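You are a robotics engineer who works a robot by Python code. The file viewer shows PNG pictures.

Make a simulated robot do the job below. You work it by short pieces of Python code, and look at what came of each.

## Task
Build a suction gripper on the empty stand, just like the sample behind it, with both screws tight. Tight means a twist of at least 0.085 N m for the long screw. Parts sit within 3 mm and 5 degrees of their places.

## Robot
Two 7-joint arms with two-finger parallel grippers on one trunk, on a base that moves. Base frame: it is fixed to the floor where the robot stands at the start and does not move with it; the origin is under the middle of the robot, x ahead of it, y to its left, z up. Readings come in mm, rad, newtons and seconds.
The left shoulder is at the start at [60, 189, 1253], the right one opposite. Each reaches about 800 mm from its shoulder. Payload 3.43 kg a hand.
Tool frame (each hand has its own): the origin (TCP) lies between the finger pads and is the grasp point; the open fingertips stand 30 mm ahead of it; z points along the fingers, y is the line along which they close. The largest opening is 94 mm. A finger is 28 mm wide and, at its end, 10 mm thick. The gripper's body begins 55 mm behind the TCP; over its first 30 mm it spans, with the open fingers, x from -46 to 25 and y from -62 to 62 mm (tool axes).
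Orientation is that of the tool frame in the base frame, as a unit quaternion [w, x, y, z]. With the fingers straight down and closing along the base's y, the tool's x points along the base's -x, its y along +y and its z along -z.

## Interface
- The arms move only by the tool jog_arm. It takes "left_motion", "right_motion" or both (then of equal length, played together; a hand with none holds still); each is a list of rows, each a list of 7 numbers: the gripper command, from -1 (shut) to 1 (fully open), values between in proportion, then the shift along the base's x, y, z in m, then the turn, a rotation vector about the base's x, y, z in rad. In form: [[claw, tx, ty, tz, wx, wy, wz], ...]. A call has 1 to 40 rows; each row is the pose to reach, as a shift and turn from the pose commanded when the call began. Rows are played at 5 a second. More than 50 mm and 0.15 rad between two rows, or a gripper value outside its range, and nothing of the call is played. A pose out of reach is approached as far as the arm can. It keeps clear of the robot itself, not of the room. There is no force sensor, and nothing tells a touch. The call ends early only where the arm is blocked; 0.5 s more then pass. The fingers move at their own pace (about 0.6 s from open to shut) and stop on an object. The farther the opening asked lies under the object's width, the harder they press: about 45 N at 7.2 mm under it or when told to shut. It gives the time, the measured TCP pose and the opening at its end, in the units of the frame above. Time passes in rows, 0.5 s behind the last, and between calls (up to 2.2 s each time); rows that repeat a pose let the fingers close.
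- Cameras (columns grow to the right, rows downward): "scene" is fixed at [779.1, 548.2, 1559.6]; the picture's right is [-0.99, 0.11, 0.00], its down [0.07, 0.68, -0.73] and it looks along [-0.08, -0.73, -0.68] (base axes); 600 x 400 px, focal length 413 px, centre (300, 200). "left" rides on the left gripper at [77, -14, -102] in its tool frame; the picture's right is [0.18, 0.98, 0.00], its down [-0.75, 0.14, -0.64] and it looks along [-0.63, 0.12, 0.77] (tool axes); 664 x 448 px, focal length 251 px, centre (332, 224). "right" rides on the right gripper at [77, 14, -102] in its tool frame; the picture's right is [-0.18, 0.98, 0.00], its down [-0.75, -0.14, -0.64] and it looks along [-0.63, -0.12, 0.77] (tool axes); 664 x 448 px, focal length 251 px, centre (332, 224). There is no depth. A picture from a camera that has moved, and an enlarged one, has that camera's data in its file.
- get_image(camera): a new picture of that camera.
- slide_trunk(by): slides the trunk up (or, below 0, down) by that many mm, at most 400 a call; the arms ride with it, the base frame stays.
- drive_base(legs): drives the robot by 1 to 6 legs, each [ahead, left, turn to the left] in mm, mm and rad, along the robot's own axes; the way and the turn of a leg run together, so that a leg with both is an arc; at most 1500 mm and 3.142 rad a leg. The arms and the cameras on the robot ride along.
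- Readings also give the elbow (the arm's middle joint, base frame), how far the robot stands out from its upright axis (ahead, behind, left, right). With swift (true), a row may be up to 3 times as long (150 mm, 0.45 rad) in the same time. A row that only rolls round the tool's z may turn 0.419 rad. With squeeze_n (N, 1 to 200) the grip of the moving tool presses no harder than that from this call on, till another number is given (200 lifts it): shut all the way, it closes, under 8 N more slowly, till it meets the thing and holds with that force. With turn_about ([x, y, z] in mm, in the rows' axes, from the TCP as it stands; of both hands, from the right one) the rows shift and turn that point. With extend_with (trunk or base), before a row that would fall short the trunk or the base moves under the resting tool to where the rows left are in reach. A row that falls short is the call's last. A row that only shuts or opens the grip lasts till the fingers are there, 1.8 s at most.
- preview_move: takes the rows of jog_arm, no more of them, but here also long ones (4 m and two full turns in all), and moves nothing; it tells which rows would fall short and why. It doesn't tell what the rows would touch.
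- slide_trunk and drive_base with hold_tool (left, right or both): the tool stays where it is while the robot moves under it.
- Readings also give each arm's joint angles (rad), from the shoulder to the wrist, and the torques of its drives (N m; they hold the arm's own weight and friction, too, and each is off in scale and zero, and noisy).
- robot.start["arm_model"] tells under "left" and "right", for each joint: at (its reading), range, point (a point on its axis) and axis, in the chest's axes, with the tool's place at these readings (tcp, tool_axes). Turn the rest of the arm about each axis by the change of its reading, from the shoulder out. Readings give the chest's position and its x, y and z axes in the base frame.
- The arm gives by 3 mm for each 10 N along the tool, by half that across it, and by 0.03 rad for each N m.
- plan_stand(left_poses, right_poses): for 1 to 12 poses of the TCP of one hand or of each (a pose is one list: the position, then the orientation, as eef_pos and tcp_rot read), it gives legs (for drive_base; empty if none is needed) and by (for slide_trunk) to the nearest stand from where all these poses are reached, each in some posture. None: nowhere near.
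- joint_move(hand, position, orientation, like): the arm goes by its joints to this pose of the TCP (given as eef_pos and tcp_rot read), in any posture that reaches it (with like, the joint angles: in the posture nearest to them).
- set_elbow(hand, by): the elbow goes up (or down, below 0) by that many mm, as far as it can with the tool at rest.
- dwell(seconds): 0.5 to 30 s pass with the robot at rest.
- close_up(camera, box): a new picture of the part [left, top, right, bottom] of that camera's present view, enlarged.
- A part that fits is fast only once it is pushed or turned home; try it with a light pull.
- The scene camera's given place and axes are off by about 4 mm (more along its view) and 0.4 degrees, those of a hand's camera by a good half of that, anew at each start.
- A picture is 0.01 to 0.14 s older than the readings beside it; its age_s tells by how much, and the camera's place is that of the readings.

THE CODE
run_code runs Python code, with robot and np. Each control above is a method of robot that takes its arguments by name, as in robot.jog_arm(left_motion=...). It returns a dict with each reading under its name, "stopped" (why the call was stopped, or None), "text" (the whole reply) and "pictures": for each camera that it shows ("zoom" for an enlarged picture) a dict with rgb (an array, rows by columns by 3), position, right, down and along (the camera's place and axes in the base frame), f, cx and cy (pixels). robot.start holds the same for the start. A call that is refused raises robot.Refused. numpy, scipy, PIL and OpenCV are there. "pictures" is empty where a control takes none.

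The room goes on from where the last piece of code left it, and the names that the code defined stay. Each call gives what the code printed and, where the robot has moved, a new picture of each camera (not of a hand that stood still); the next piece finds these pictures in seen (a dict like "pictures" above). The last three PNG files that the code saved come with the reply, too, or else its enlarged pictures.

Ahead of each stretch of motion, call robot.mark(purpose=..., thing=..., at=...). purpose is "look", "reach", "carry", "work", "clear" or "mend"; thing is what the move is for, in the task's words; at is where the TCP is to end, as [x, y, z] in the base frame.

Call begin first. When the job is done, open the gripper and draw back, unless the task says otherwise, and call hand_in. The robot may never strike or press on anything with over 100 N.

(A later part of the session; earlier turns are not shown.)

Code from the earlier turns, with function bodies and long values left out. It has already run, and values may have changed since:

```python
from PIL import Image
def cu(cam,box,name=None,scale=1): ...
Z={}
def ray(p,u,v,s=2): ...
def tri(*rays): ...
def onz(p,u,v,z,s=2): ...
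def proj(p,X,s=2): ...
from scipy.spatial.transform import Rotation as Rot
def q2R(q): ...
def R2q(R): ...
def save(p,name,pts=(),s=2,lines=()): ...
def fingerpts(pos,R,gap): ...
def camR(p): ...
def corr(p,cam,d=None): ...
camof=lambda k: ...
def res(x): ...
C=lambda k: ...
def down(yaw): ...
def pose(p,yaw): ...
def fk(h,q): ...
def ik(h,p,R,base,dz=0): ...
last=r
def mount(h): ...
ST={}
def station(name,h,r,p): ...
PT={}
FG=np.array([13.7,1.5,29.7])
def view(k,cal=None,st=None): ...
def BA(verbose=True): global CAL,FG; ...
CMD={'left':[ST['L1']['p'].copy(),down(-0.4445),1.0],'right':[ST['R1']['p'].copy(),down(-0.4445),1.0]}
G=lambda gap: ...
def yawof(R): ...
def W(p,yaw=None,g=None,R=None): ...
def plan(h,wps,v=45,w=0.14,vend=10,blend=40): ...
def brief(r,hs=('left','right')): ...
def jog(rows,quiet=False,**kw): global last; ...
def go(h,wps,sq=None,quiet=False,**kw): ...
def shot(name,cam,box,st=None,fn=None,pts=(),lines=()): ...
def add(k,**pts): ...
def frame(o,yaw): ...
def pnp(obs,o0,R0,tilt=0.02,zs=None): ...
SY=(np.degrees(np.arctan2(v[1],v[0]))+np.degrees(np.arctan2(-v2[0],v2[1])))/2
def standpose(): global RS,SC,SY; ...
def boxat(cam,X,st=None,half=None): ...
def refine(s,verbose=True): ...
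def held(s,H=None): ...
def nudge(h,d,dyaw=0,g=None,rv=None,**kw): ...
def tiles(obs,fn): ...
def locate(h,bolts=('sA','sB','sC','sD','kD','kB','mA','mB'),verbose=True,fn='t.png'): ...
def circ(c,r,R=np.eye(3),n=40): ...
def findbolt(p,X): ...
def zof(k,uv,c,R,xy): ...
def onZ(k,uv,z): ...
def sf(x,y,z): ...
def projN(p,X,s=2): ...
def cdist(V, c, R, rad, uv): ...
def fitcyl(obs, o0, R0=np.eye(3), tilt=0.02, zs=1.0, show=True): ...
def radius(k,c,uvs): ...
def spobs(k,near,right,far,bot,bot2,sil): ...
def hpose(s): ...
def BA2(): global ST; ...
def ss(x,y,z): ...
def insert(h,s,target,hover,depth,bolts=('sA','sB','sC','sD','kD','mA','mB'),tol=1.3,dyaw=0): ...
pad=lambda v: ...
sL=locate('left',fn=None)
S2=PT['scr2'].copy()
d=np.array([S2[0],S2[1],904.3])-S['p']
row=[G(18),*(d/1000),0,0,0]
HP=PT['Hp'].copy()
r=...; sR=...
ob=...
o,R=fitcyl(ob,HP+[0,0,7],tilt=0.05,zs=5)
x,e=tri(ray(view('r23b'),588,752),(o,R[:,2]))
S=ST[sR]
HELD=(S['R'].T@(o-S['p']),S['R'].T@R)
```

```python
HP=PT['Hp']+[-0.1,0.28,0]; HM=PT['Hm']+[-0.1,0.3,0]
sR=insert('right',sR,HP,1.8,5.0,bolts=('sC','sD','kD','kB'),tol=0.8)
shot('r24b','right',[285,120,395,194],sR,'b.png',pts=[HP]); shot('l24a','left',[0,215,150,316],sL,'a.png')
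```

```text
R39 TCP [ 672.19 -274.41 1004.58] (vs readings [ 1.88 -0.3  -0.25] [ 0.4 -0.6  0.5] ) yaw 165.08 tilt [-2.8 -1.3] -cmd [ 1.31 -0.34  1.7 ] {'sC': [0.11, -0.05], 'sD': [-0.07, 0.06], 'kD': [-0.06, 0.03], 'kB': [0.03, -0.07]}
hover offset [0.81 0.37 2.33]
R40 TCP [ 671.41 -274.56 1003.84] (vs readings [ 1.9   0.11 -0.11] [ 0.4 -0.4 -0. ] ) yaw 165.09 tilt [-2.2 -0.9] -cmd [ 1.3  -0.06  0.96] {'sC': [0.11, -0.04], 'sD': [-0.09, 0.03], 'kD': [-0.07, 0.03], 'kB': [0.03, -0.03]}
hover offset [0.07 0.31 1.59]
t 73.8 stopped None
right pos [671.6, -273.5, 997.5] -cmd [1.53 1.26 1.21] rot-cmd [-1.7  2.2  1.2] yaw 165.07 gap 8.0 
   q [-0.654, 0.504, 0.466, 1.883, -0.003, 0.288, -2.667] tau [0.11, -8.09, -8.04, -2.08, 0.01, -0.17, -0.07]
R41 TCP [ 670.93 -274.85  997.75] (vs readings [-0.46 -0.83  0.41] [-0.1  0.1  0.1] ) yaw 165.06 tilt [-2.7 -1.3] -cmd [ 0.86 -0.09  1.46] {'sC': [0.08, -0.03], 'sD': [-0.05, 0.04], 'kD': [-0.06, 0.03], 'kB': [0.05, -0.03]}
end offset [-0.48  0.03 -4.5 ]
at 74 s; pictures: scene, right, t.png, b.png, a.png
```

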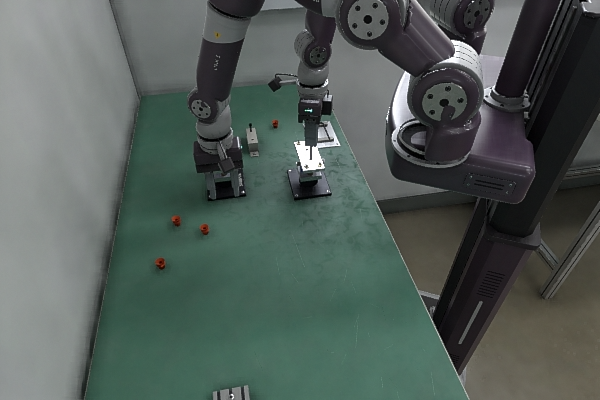

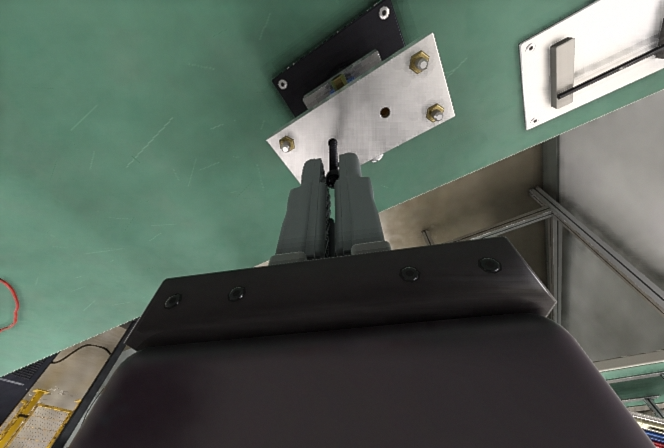

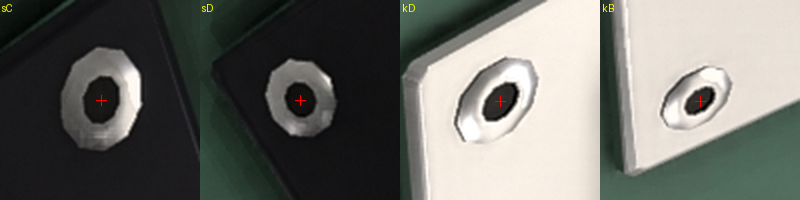

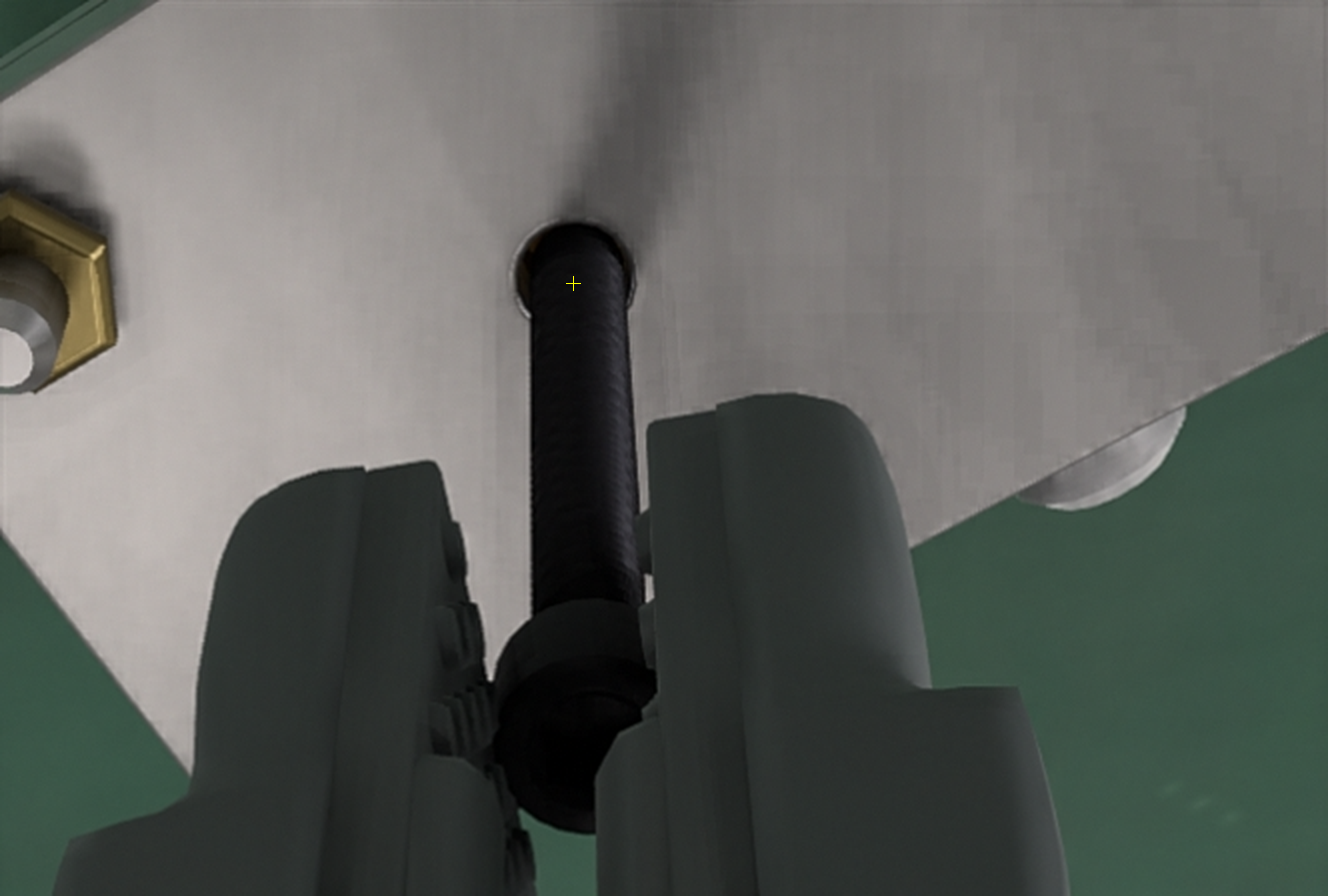

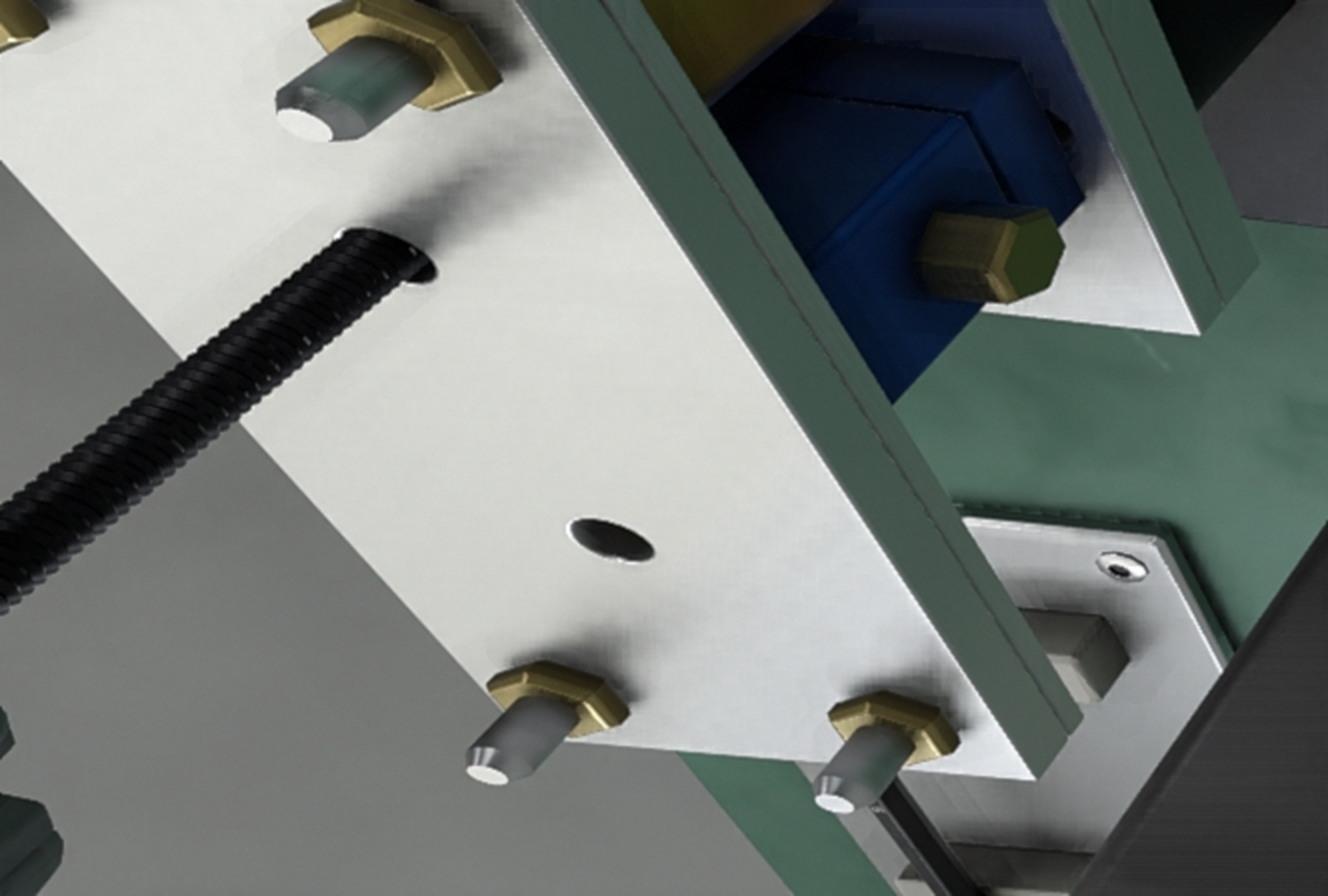

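```python
RB=('sC','sD','kD','kB')
r=nudge('right',np.array([0.45,0.3,-7]),v=4,vend=4,quiet=True)
sR=locate('right',RB,fn=None); o,R=hpose(sR); e=o-HP; print('tip',RS.T@e)
if e[2]<-10:
    r=nudge('right',np.r_[-0.7*e[:2],-47-e[2]],v=12,vend=4)
    sR=locate('right',RB,fn=None); o,R=hpose(sR); e=o-HP; print('tip',RS.T@e)
    if e[2]<-45:
        r=nudge('right',np.r_[-0.7*e[:2],-52-e[2]],v=3,vend=2)
        sR=locate('right',RB,fn=None); o,R=hpose(sR); e=o-HP; print('tip',RS.T@e)
shot('r25b','right',[270,130,395,214],sR,'b.png',pts=[HP]); shot('l25a','left',[0,215,150,316],sL,'a.png'); shot('s25a','scene',[260,128,360,195],None,'c.png')
```

```text
R42 TCP [ 670.92 -274.01  990.21] (vs readings [ 0.36 -1.08 -0.87] [ 0.1 -0.1 -0.1] ) yaw 165.08 tilt [-0.6 -1.4] -cmd [0.4  0.45 0.92] {'sC': [0.1, -0.02], 'sD': [-0.03, -0.01], 'kD': [-0.11, 0.03], 'kB': [0.06, -0.03]}
tip [ -0.25   0.85 -12.04]
t 76.3 stopped None
right pos [672.1, -274.1, 955.6] -cmd [1.36 0.94 1.27] rot-cmd [-1.7  2.2  1.2] yaw 165.07 gap 8.0 
   q [-0.656, 0.618, 0.508, 1.815, -0.005, 0.201, -2.663] tau [0.2, -9.1, -7.77, -1.54, 0.05, -0.19, -0.08]
R43 TCP [ 671.73 -274.55  955.89] (vs readings [0.14 0.59 0.21] [ 0.4 -0.   0. ] ) yaw 165.06 tilt [-2.4 -1. ] -cmd [0.99 0.48 1.56] {'sC': [0.1, -0.01], 'sD': [-0.09, 0.03], 'kD': [-0.08, -0.0], 'kB': [0.04, -0.0]}
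tip [  0.37   0.28 -46.36]
t 77.2 stopped None
right pos [671.4, -274.1, 952.0] -cmd [0.9  1.16 3.32] rot-cmd [-2.   0.3 -1.1] yaw 164.94 gap 8.0 
   q [-0.654, 0.628, 0.511, 1.808, -0.014, 0.194, -2.656] tau [-0.51, -6.7, -6.0, -0.94, 0.17, -0.19, -0.09]
R44 TCP [ 671.66 -275.07  951.7 ] (vs readings [ 0.13 -0.76  0.24] [-0.1  0.3  1.2] ) yaw 165.05 tilt [-0.6 -2.5] -cmd [1.16 0.18 3.02] {'sC': [0.03, -0.02], 'sD': [-0.01, 0.03], 'kD': [-0.15, 0.0], 'kB': [0.16, -0.02]}
tip [  0.4   -0.37 -50.55]
at 77 s; pictures: scene, right, b.png, a.png, c.png
```

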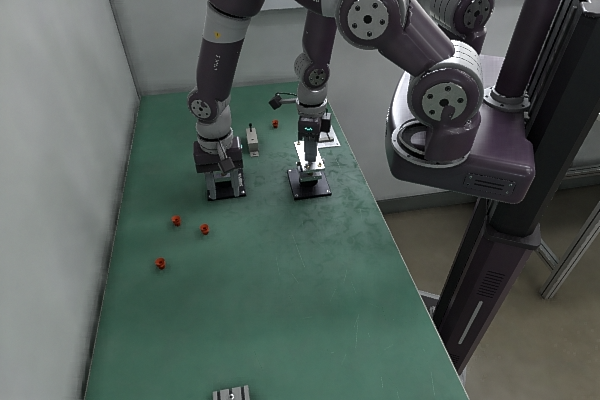

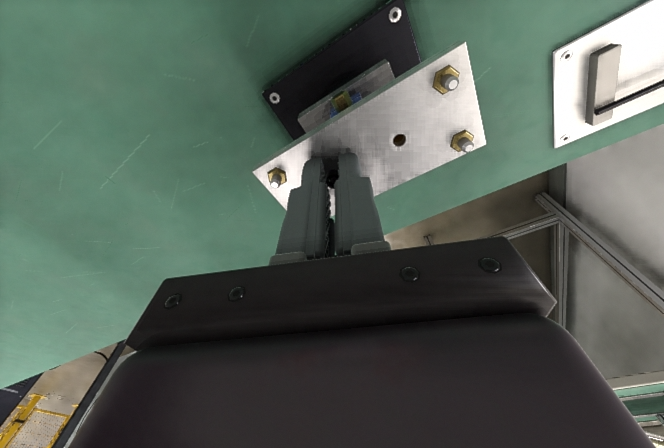

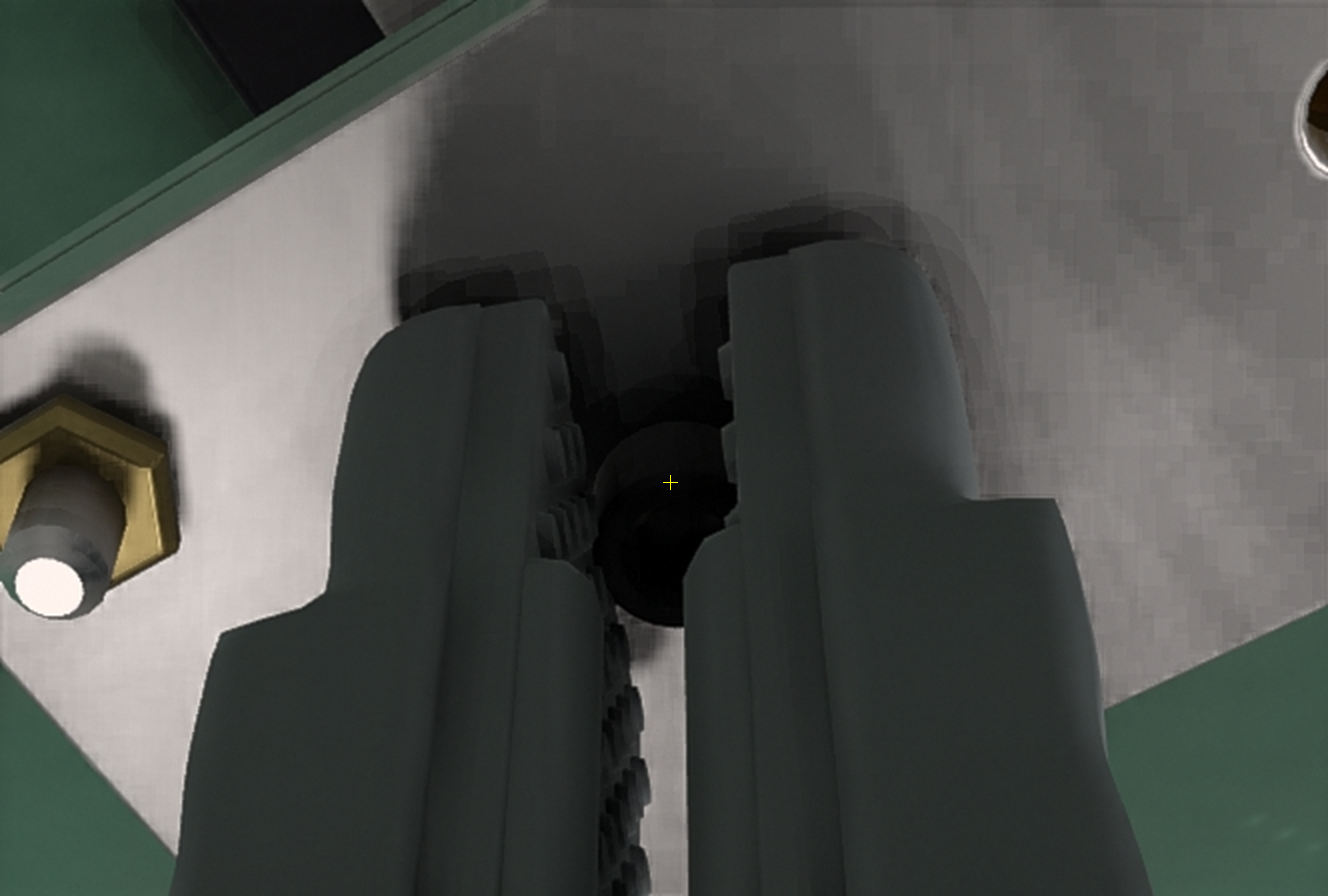

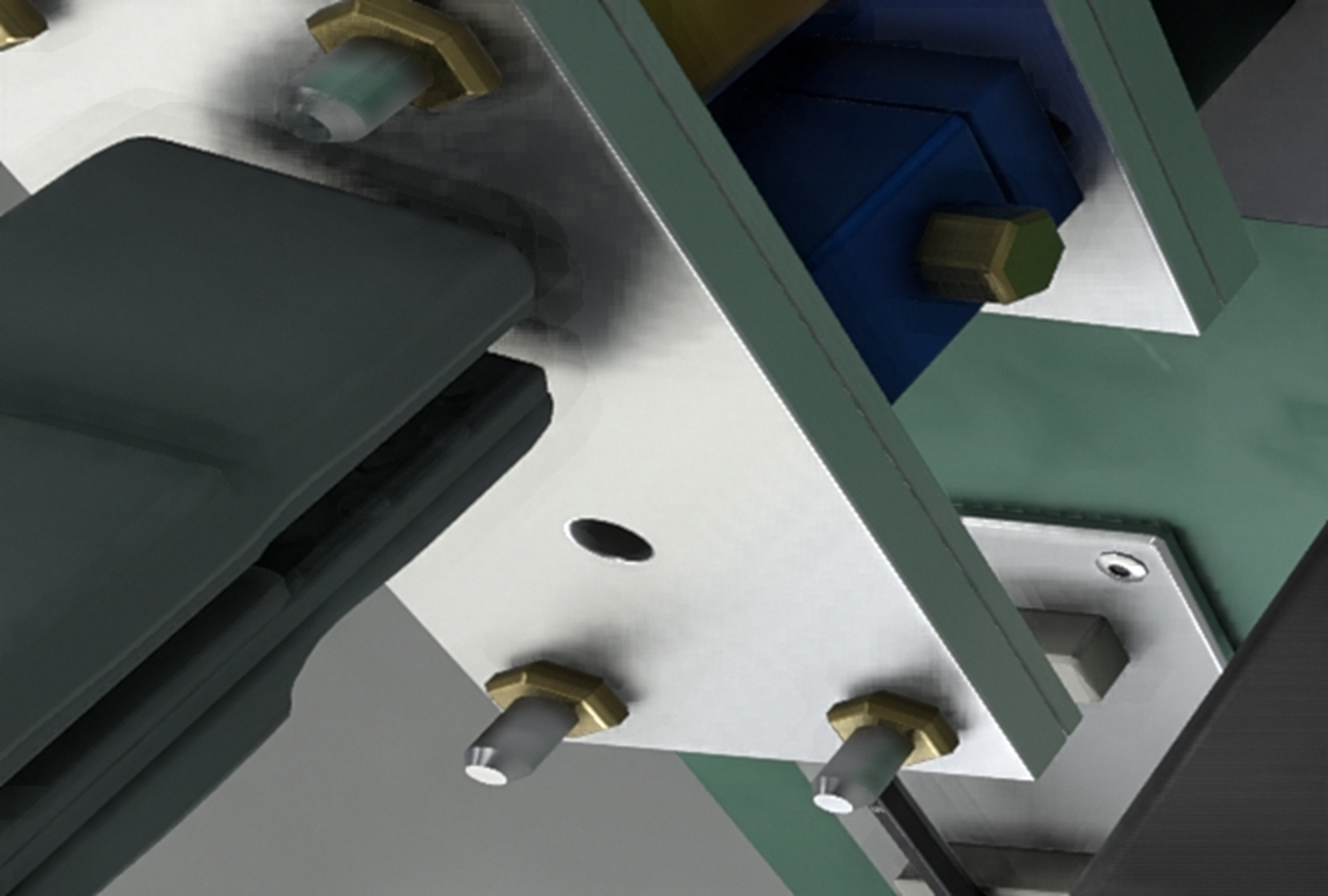

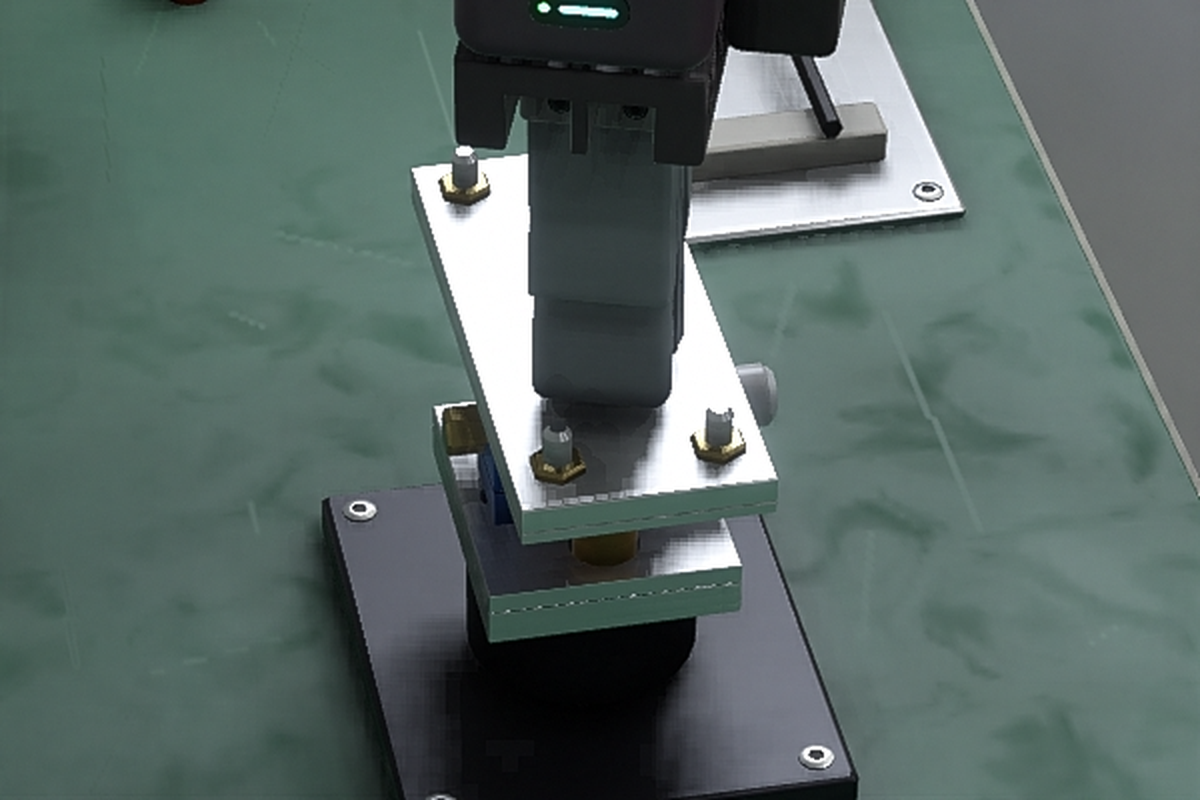

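```python
def rollrows(deg,g,w=0.40,d=(0,0,0),wend=0.15):
    L=abs(np.radians(deg)); n=1
    while True:
        st=np.minimum(np.minimum(w,0.2+0.12*np.arange(n)),wend+0.12*np.arange(n)[::-1])
        if st.sum()>=L: break
        n+=1
    a=np.cumsum(st)/st.sum()
    return [[g,*(np.array(d)*t/1000).tolist(),0,0,float(np.radians(deg)*t)] for t in a]
print(last['text'])
rows=rollrows(-315,-1.0); print(len(rows)); print(robot.preview_move(right_motion=rows)['text'])
g=robot.get_image(camera='scene'); print(list(g.keys()), g['text'])
```

```text
t: 77.2
left_eef_pos: [880.1, -150.3, 964.5]
left_tcp_rot: [0.002, 0.676, 0.737, 0.001]
left_finger_gap: 39.7
left_joint angles: [0.075, 0.864, 0.147, 1.766, 0.002, 0.36, -1.115]
left_joint torques: [-0.43, -19.5, -11.6, -2.33, 0.0, -0.07, 0.0]
left_elbow: [754.7, -103.3, 1412.6]
right_eef_pos: [671.4, -274.1, 952.0]
right_tcp_rot: [0.001, 0.991, -0.131, 0.0]
right_finger_gap: 8.0
right_joint angles: [-0.654, 0.628, 0.511, 1.808, -0.014, 0.194, -2.656]
right_joint torques: [-0.51, -6.7, -6.0, -0.94, 0.17, -0.19, -0.09]
right_elbow: [589.1, -290.2, 1414.7]
right joints allow a turn about the tool's z of: [5.585, -0.349]
trunk travel left (down, up): [-825.0, 165.0]
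robot x, y, heading: [368.0, -148.6, -0.444]
stands out: [518.0, 248.0, 305.0, 280.0]
chest position: [368.1, -148.5, 1252.0]
chest axes: [[0.9028, -0.43, -0.0017], [0.43, 0.9028, -0.0007], [0.0018, -0.0001, 1.0]]
16
every row is in reach
['stopped', 'text', 'taken', 'pictures'] taken
at 77 s; pictures: scene
```

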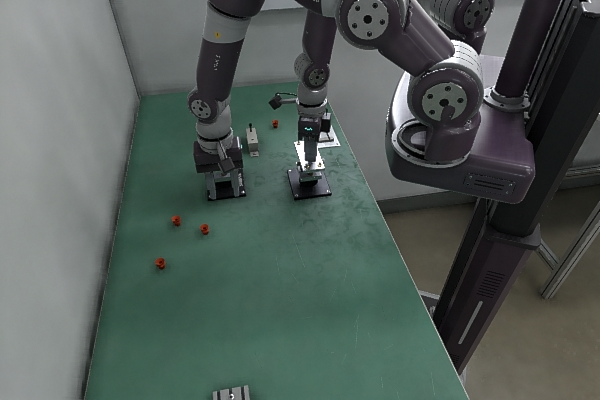

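```python
robot.mark(purpose='work',thing='screw',at=[float(HP[0]),float(HP[1]),951])
r=jog({'right':rows},squeeze_n=30)
sR=locate('right',('sA','sB','sC','sD','kD','kB','mA','mB')); o,R=hpose(sR); print('tip',RS.T@(o-HP))
def bright(name,fn,gam=0.45):
    a=(255*(Z[name]['rgb']/255.)**gam).astype('uint8'); Image.fromarray(a).resize((a.shape[1]*2,a.shape[0]*2),Image.LANCZOS).save(fn)
shot('r26b','right',[270,130,395,214],sR); bright('r26b','b.png'); shot('s26a','scene',[260,128,360,195],None,'c.png')
```

```text
t 80.8 stopped None
right pos [670.8, -275.1, 949.4] -cmd [0.3  0.16 0.72] rot-cmd [-3.3 -3.  -3.6] yaw -150.2 gap 8.6 
   q [-0.656, 0.602, 0.56, 1.778, -0.03, 0.195, 2.864] tau [-0.53, -7.52, -6.06, -0.48, 0.01, 0.1, -0.09]
R45 TCP [ 671.48 -274.98  950.4 ] (vs readings [ 0.18 -0.09 -0.5 ] [ 0.5 -0.3 12.9] ) yaw -149.46 tilt [ 3.8 -4.7] -cmd [0.97 0.27 1.72] {'sC': [0.06, 0.02], 'sD': [-0.11, 0.11], 'kD': [0.05, -0.18]}
tip [  0.2   -0.17 -51.84]
at 81 s; pictures: scene, right, t.png, b.png, c.png
```

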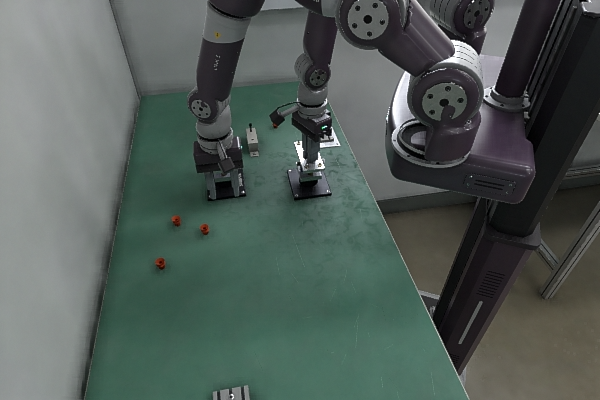

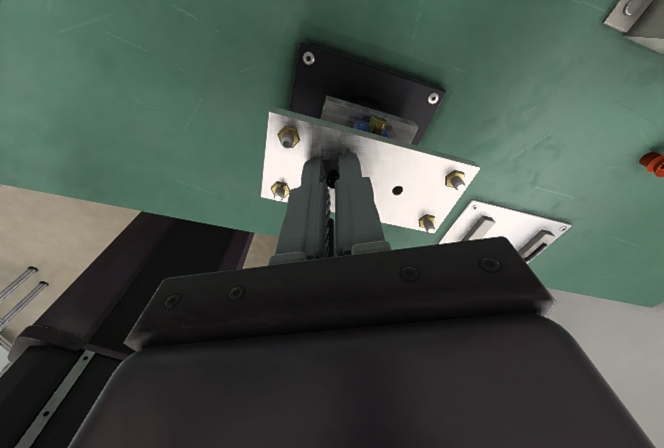

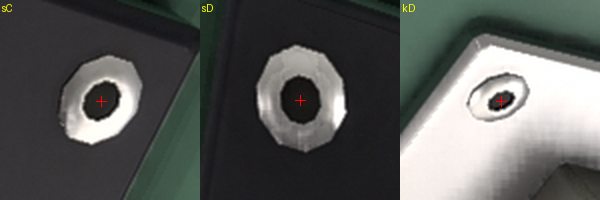

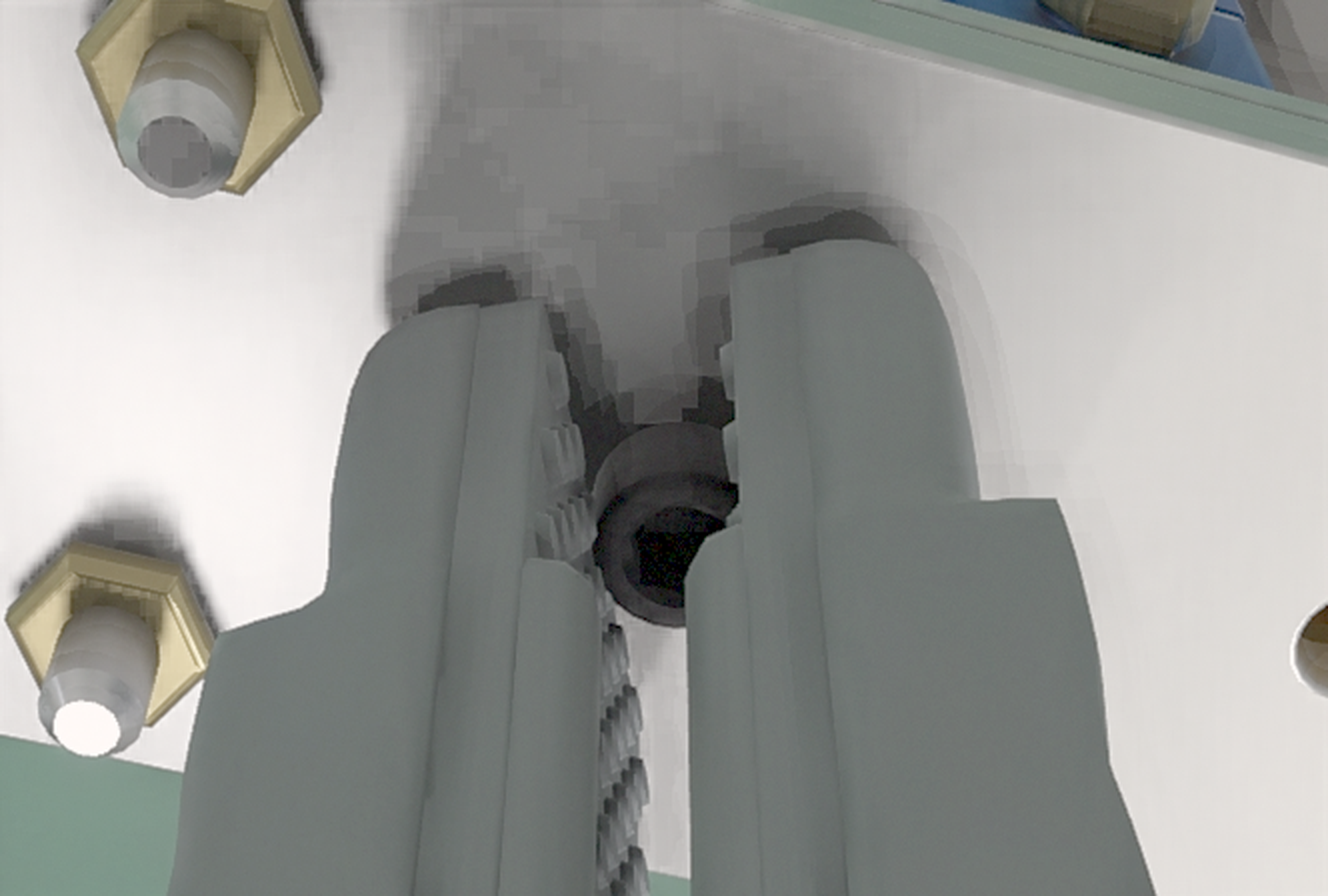

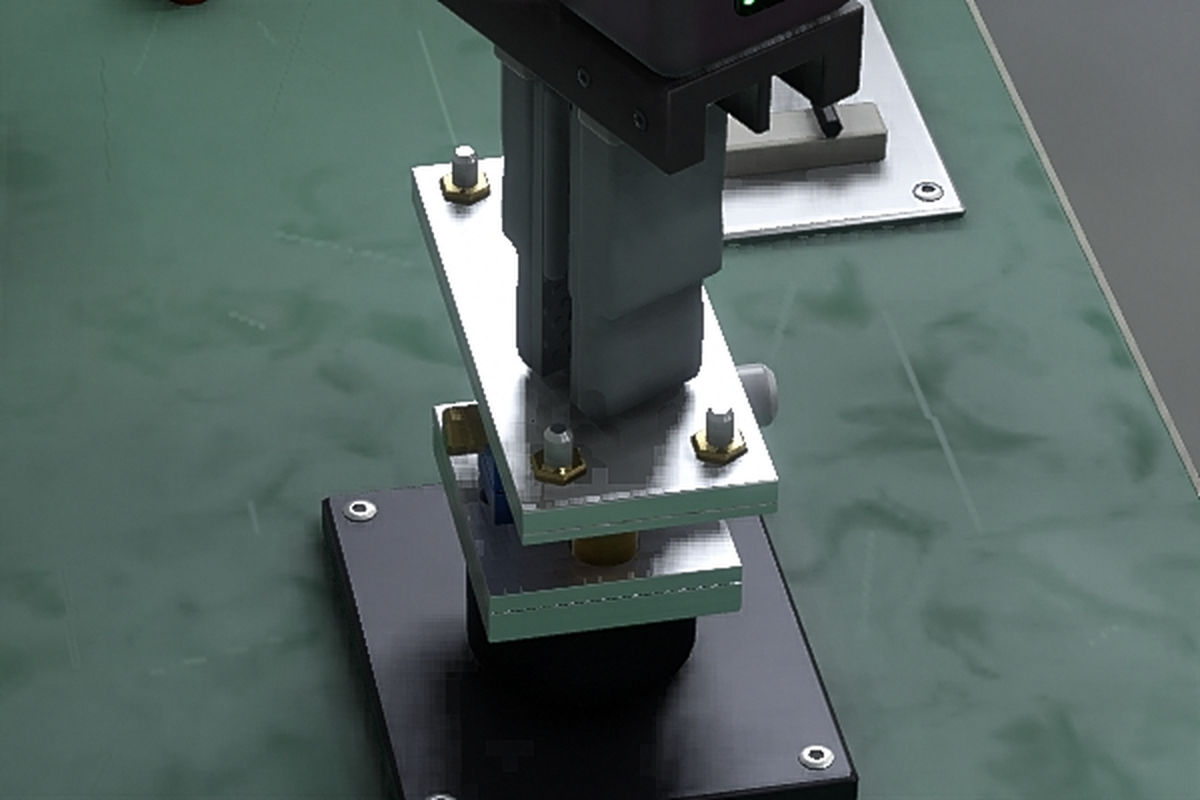

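```python
print(yawof(ST[sR]['R1']),yawof(ST[sR]['R2']))
def plan(h,wps,v=45,w=0.14,vend=10,blend=40):
    # yaw is unwrapped through the given waypoint values, so turns may exceed pi
    p,R,g=CMD[h]; V=[np.r_[p,0,0,0,g]]; Rp=R
    for a,b,c in wps:
        b=Rp if b is None else b; V.append(np.r_[a,V[-1][3:6]+Rot.from_matrix(b@Rp.T).as_rotvec(),V[-1][6] if c is None else c]); Rp=b
    pts=[V[0]]
    for i in range(1,len(V)-1):
        a=np.linalg.norm((V[i]-V[i-1])[:3]); b=np.linalg.norm((V[i+1]-V[i])[:3])
        A=V[i]+(V[i-1]-V[i])*min(.5,blend/max(a,1e-6)); B=V[i]+(V[i+1]-V[i])*min(.5,blend/max(b,1e-6))
        for t in np.linspace(0,1,9): pts.append((1-t)**2*A+2*t*(1-t)*V[i]+t*t*B)
    pts.append(V[-1]); pts=np.array(pts); d=np.diff(pts,axis=0)
    ds=np.maximum(np.maximum(np.linalg.norm(d[:,:3],axis=1)/v,np.linalg.norm(d[:,3:6],axis=1)/w),1e-6); S=np.r_[0,np.cumsum(ds)]; L=S[-1]
    n=1
    while True:
        st=np.minimum(np.minimum(1,0.4+0.3*np.arange(n)),(vend/v)+0.25*np.arange(n)[::-1])
        if st.sum()>=L: break
        n+=1
    s_=np.cumsum(st)*L/st.sum()
    out=np.column_stack([np.interp(s_,S,pts[:,j]) for j in range(7)])
    return [[float(o[6]),*((o[:3]-p)/1000).tolist(),*o[3:6].tolist()] for o in out]
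robot.mark(purpose='clear',thing='screw',at=[float(HP[0]),float(HP[1]),985])
r=jog({'right':[[G(18),0,0,0.0005,0,0,0]]},quiet=True,squeeze_n=200)
CMD['right'][0]=CMD['right'][0]+[0.9,0.2,1.2]   # book-keeping offset seen in free air
S1=PT['scr1'].copy(); p0=CMD['right'][0].copy()
rows=plan('right',[W(p0+[0,0,35],-145),W([745,-400,975],-70,G(22)),W([S1[0]-3,S1[1]+5,945],0,G(22)),W([S1[0],S1[1],917],SY,G(20))],blend=20,w=0.147)
print(len(rows),robot.preview_move(right_motion=rows)['text']); print(np.array(rows)[:4,1:]*1000)
robot.mark(purpose='reach',thing='screw',at=[float(S1[0]),float(S1[1]),904])
r=jog({'right':rows})
sR=locate('right',('sA','sC','kC','kD','mA','mC'))
shot('r27a','right',[270,115,395,199],sR,'a.png',pts=[PT[n] for n in('scr1','hA','hB','hC','hD')]); shot('l27a','left',[0,215,150,316],sL,'b.png')
```

```text
-150.2037390524684 -150.20029782552209
22 every row is in reach
[[  0.     0.    17.09   0.     0.    42.62]
 [  3.4   -5.77  31.31   0.     0.   139.68]
 [ 10.8  -18.33  33.48   0.     0.   279.27]
 [ 18.64 -31.65  32.37   0.     0.   418.85]]
t 86.4 stopped None
right pos [822.2, -516.0, 916.7] -cmd [-0.34  0.57 -0.3 ] rot-cmd [ 3.9  2.2 -5.5] yaw 4.47 gap 19.7 
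   q [-0.105, 1.173, 0.236, 1.026, 0.002, 0.709, -0.422] tau [-0.02, -12.24, -9.84, -3.07, -0.05, -0.13, 0.01]
R46 TCP [ 821.93 -516.01  915.79] (vs readings [-0.48 -0.14 -0.39] [-0.1  0.1  0.1] ) yaw 4.51 tilt [-2.  3.] -cmd [-0.62  0.55 -1.21] {'mA': [-0.01, -0.02]}
at 86 s; pictures: scene, right, t.png, a.png, b.png
```

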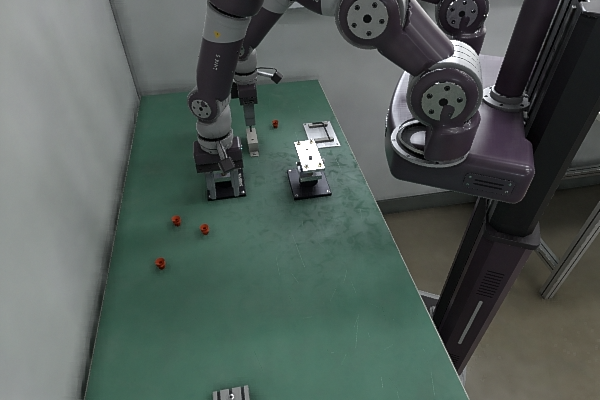

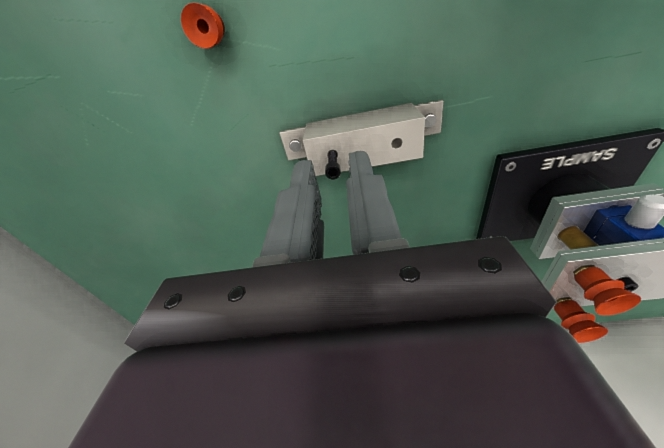

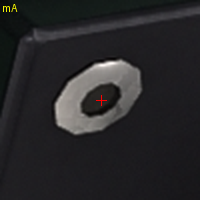

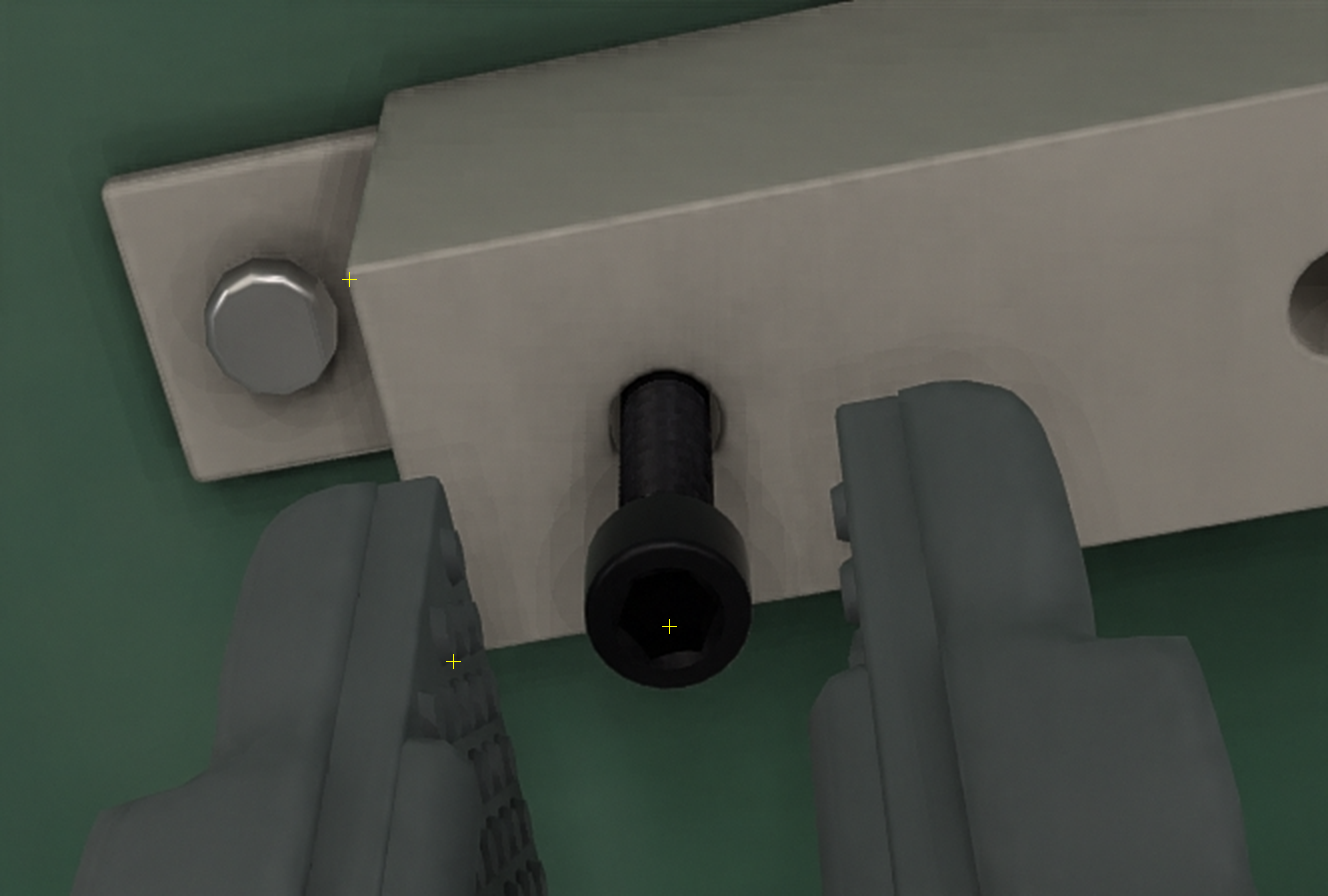

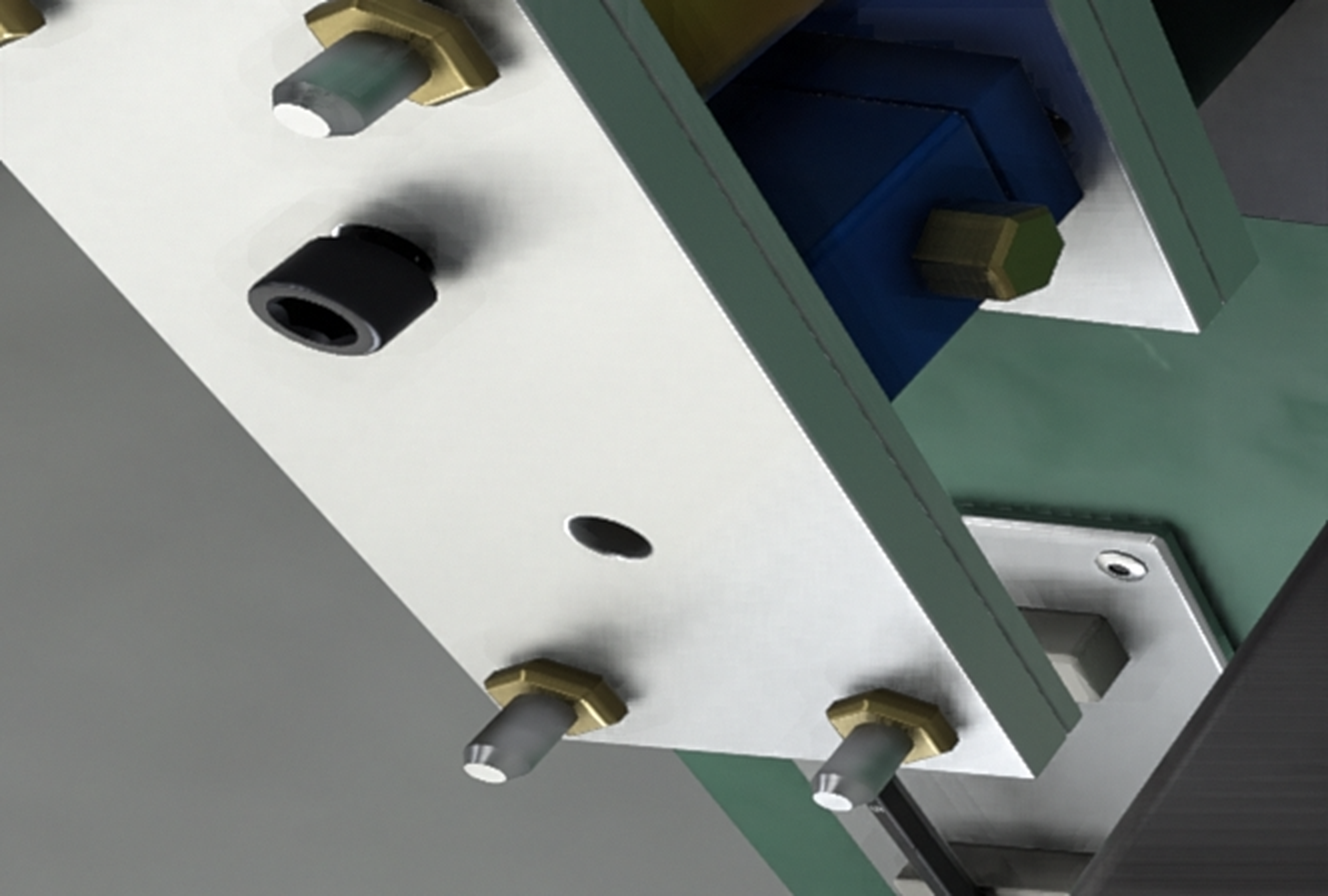

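```python
ST[sR]['obs']+=[('r27a','scr1',np.array([668,616.])),('r27a','hA',np.array([350,272.]))]; refine(sR); S=ST[sR]
shot('r27c','right',[147,0,258,75],sR,'t.png'); sR27=sR
h0=onZ('r27a',(668,616),879.8); print('head',h0,S['R'].T@(h0-S['p']))
d=np.array([h0[0],h0[1],904.2])-S['p']; print(d)
rows=plan('right',[W(CMD['right'][0]+d*[0.7,0.7,1],g=G(17))],v=8,vend=3); rows+=[[-1.0]+rows[-1][1:]]
r=jog({'right':rows})
if 7<r['right_finger_gap']<11.5:
    robot.mark(purpose='carry',thing='screw',at=[float(HM[0]),float(HM[1]),953])
    p0=CMD['right'][0].copy()
    r=go('right',[W(p0+[0,0,75],20),W([745,-400,1020],100),W([HM[0],HM[1],1025],155),W([HM[0],HM[1],1009],165)],blend=22,v=36,w=0.147)
    sR=locate('right',RB,fn=None)
    shot('r28a','right',[240,90,440,225],sR,'a.png'); shot('s28a','scene',[260,110,360,177],None,'c.png'); shot('l28a','left',[0,225,150,326],sL,'b.png')
```

```text
R46 TCP [ 822.3  -516.    915.95] (vs readings [-0.11 -0.12 -0.23] [-0.7  0.5  1.5] ) yaw 4.59 tilt [-2.4  2.4] -cmd [-0.24  0.57 -1.05] {'mA': [-0.01, -0.2], 'scr1': [0.03, 0.2], 'hA': [-0.02, 0.03]}
head [ 822.35 -516.58  879.8 ] [-0.08 -0.68 36.15]
[  0.05  -0.58 -11.75]
t 87.9 stopped None
right pos [821.7, -517.0, 903.6] -cmd [-0.88 -0.03 -1.65] rot-cmd [3.7 6.2 0.5] yaw 4.81 gap 8.7 
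   q [-0.101, 1.21, 0.232, 0.998, 0.002, 0.705, -0.428] tau [0.13, -12.26, -9.95, -3.23, 0.01, -0.06, -0.04]
t 92.6 stopped None
right pos [674.7, -314.9, 1008.8] -cmd [-0.76  1.61 -0.2 ] rot-cmd [ 0.   0.  -1.1] yaw 164.94 gap 8.7 
   q [-0.531, 0.452, 0.497, 1.88, 0.0, 0.311, -2.794] tau [0.31, -8.43, -8.0, -1.76, 0.05, -0.13, -0.06]
R47 TCP [ 675.34 -316.64 1009.22] (vs readings [ 0.55 -0.37  0.36] [-0.3  0.  -4.1] ) yaw 164.74 tilt [ 0.4 -0.4] -cmd [-0.12 -0.13  0.22] {'sC': [0.06, -0.07], 'sD': [-0.04, -0.06], 'kD': [-0.03, 0.06], 'kB': [0.01, 0.05]}
at 93 s; pictures: scene, right, a.png, c.png, b.png
```

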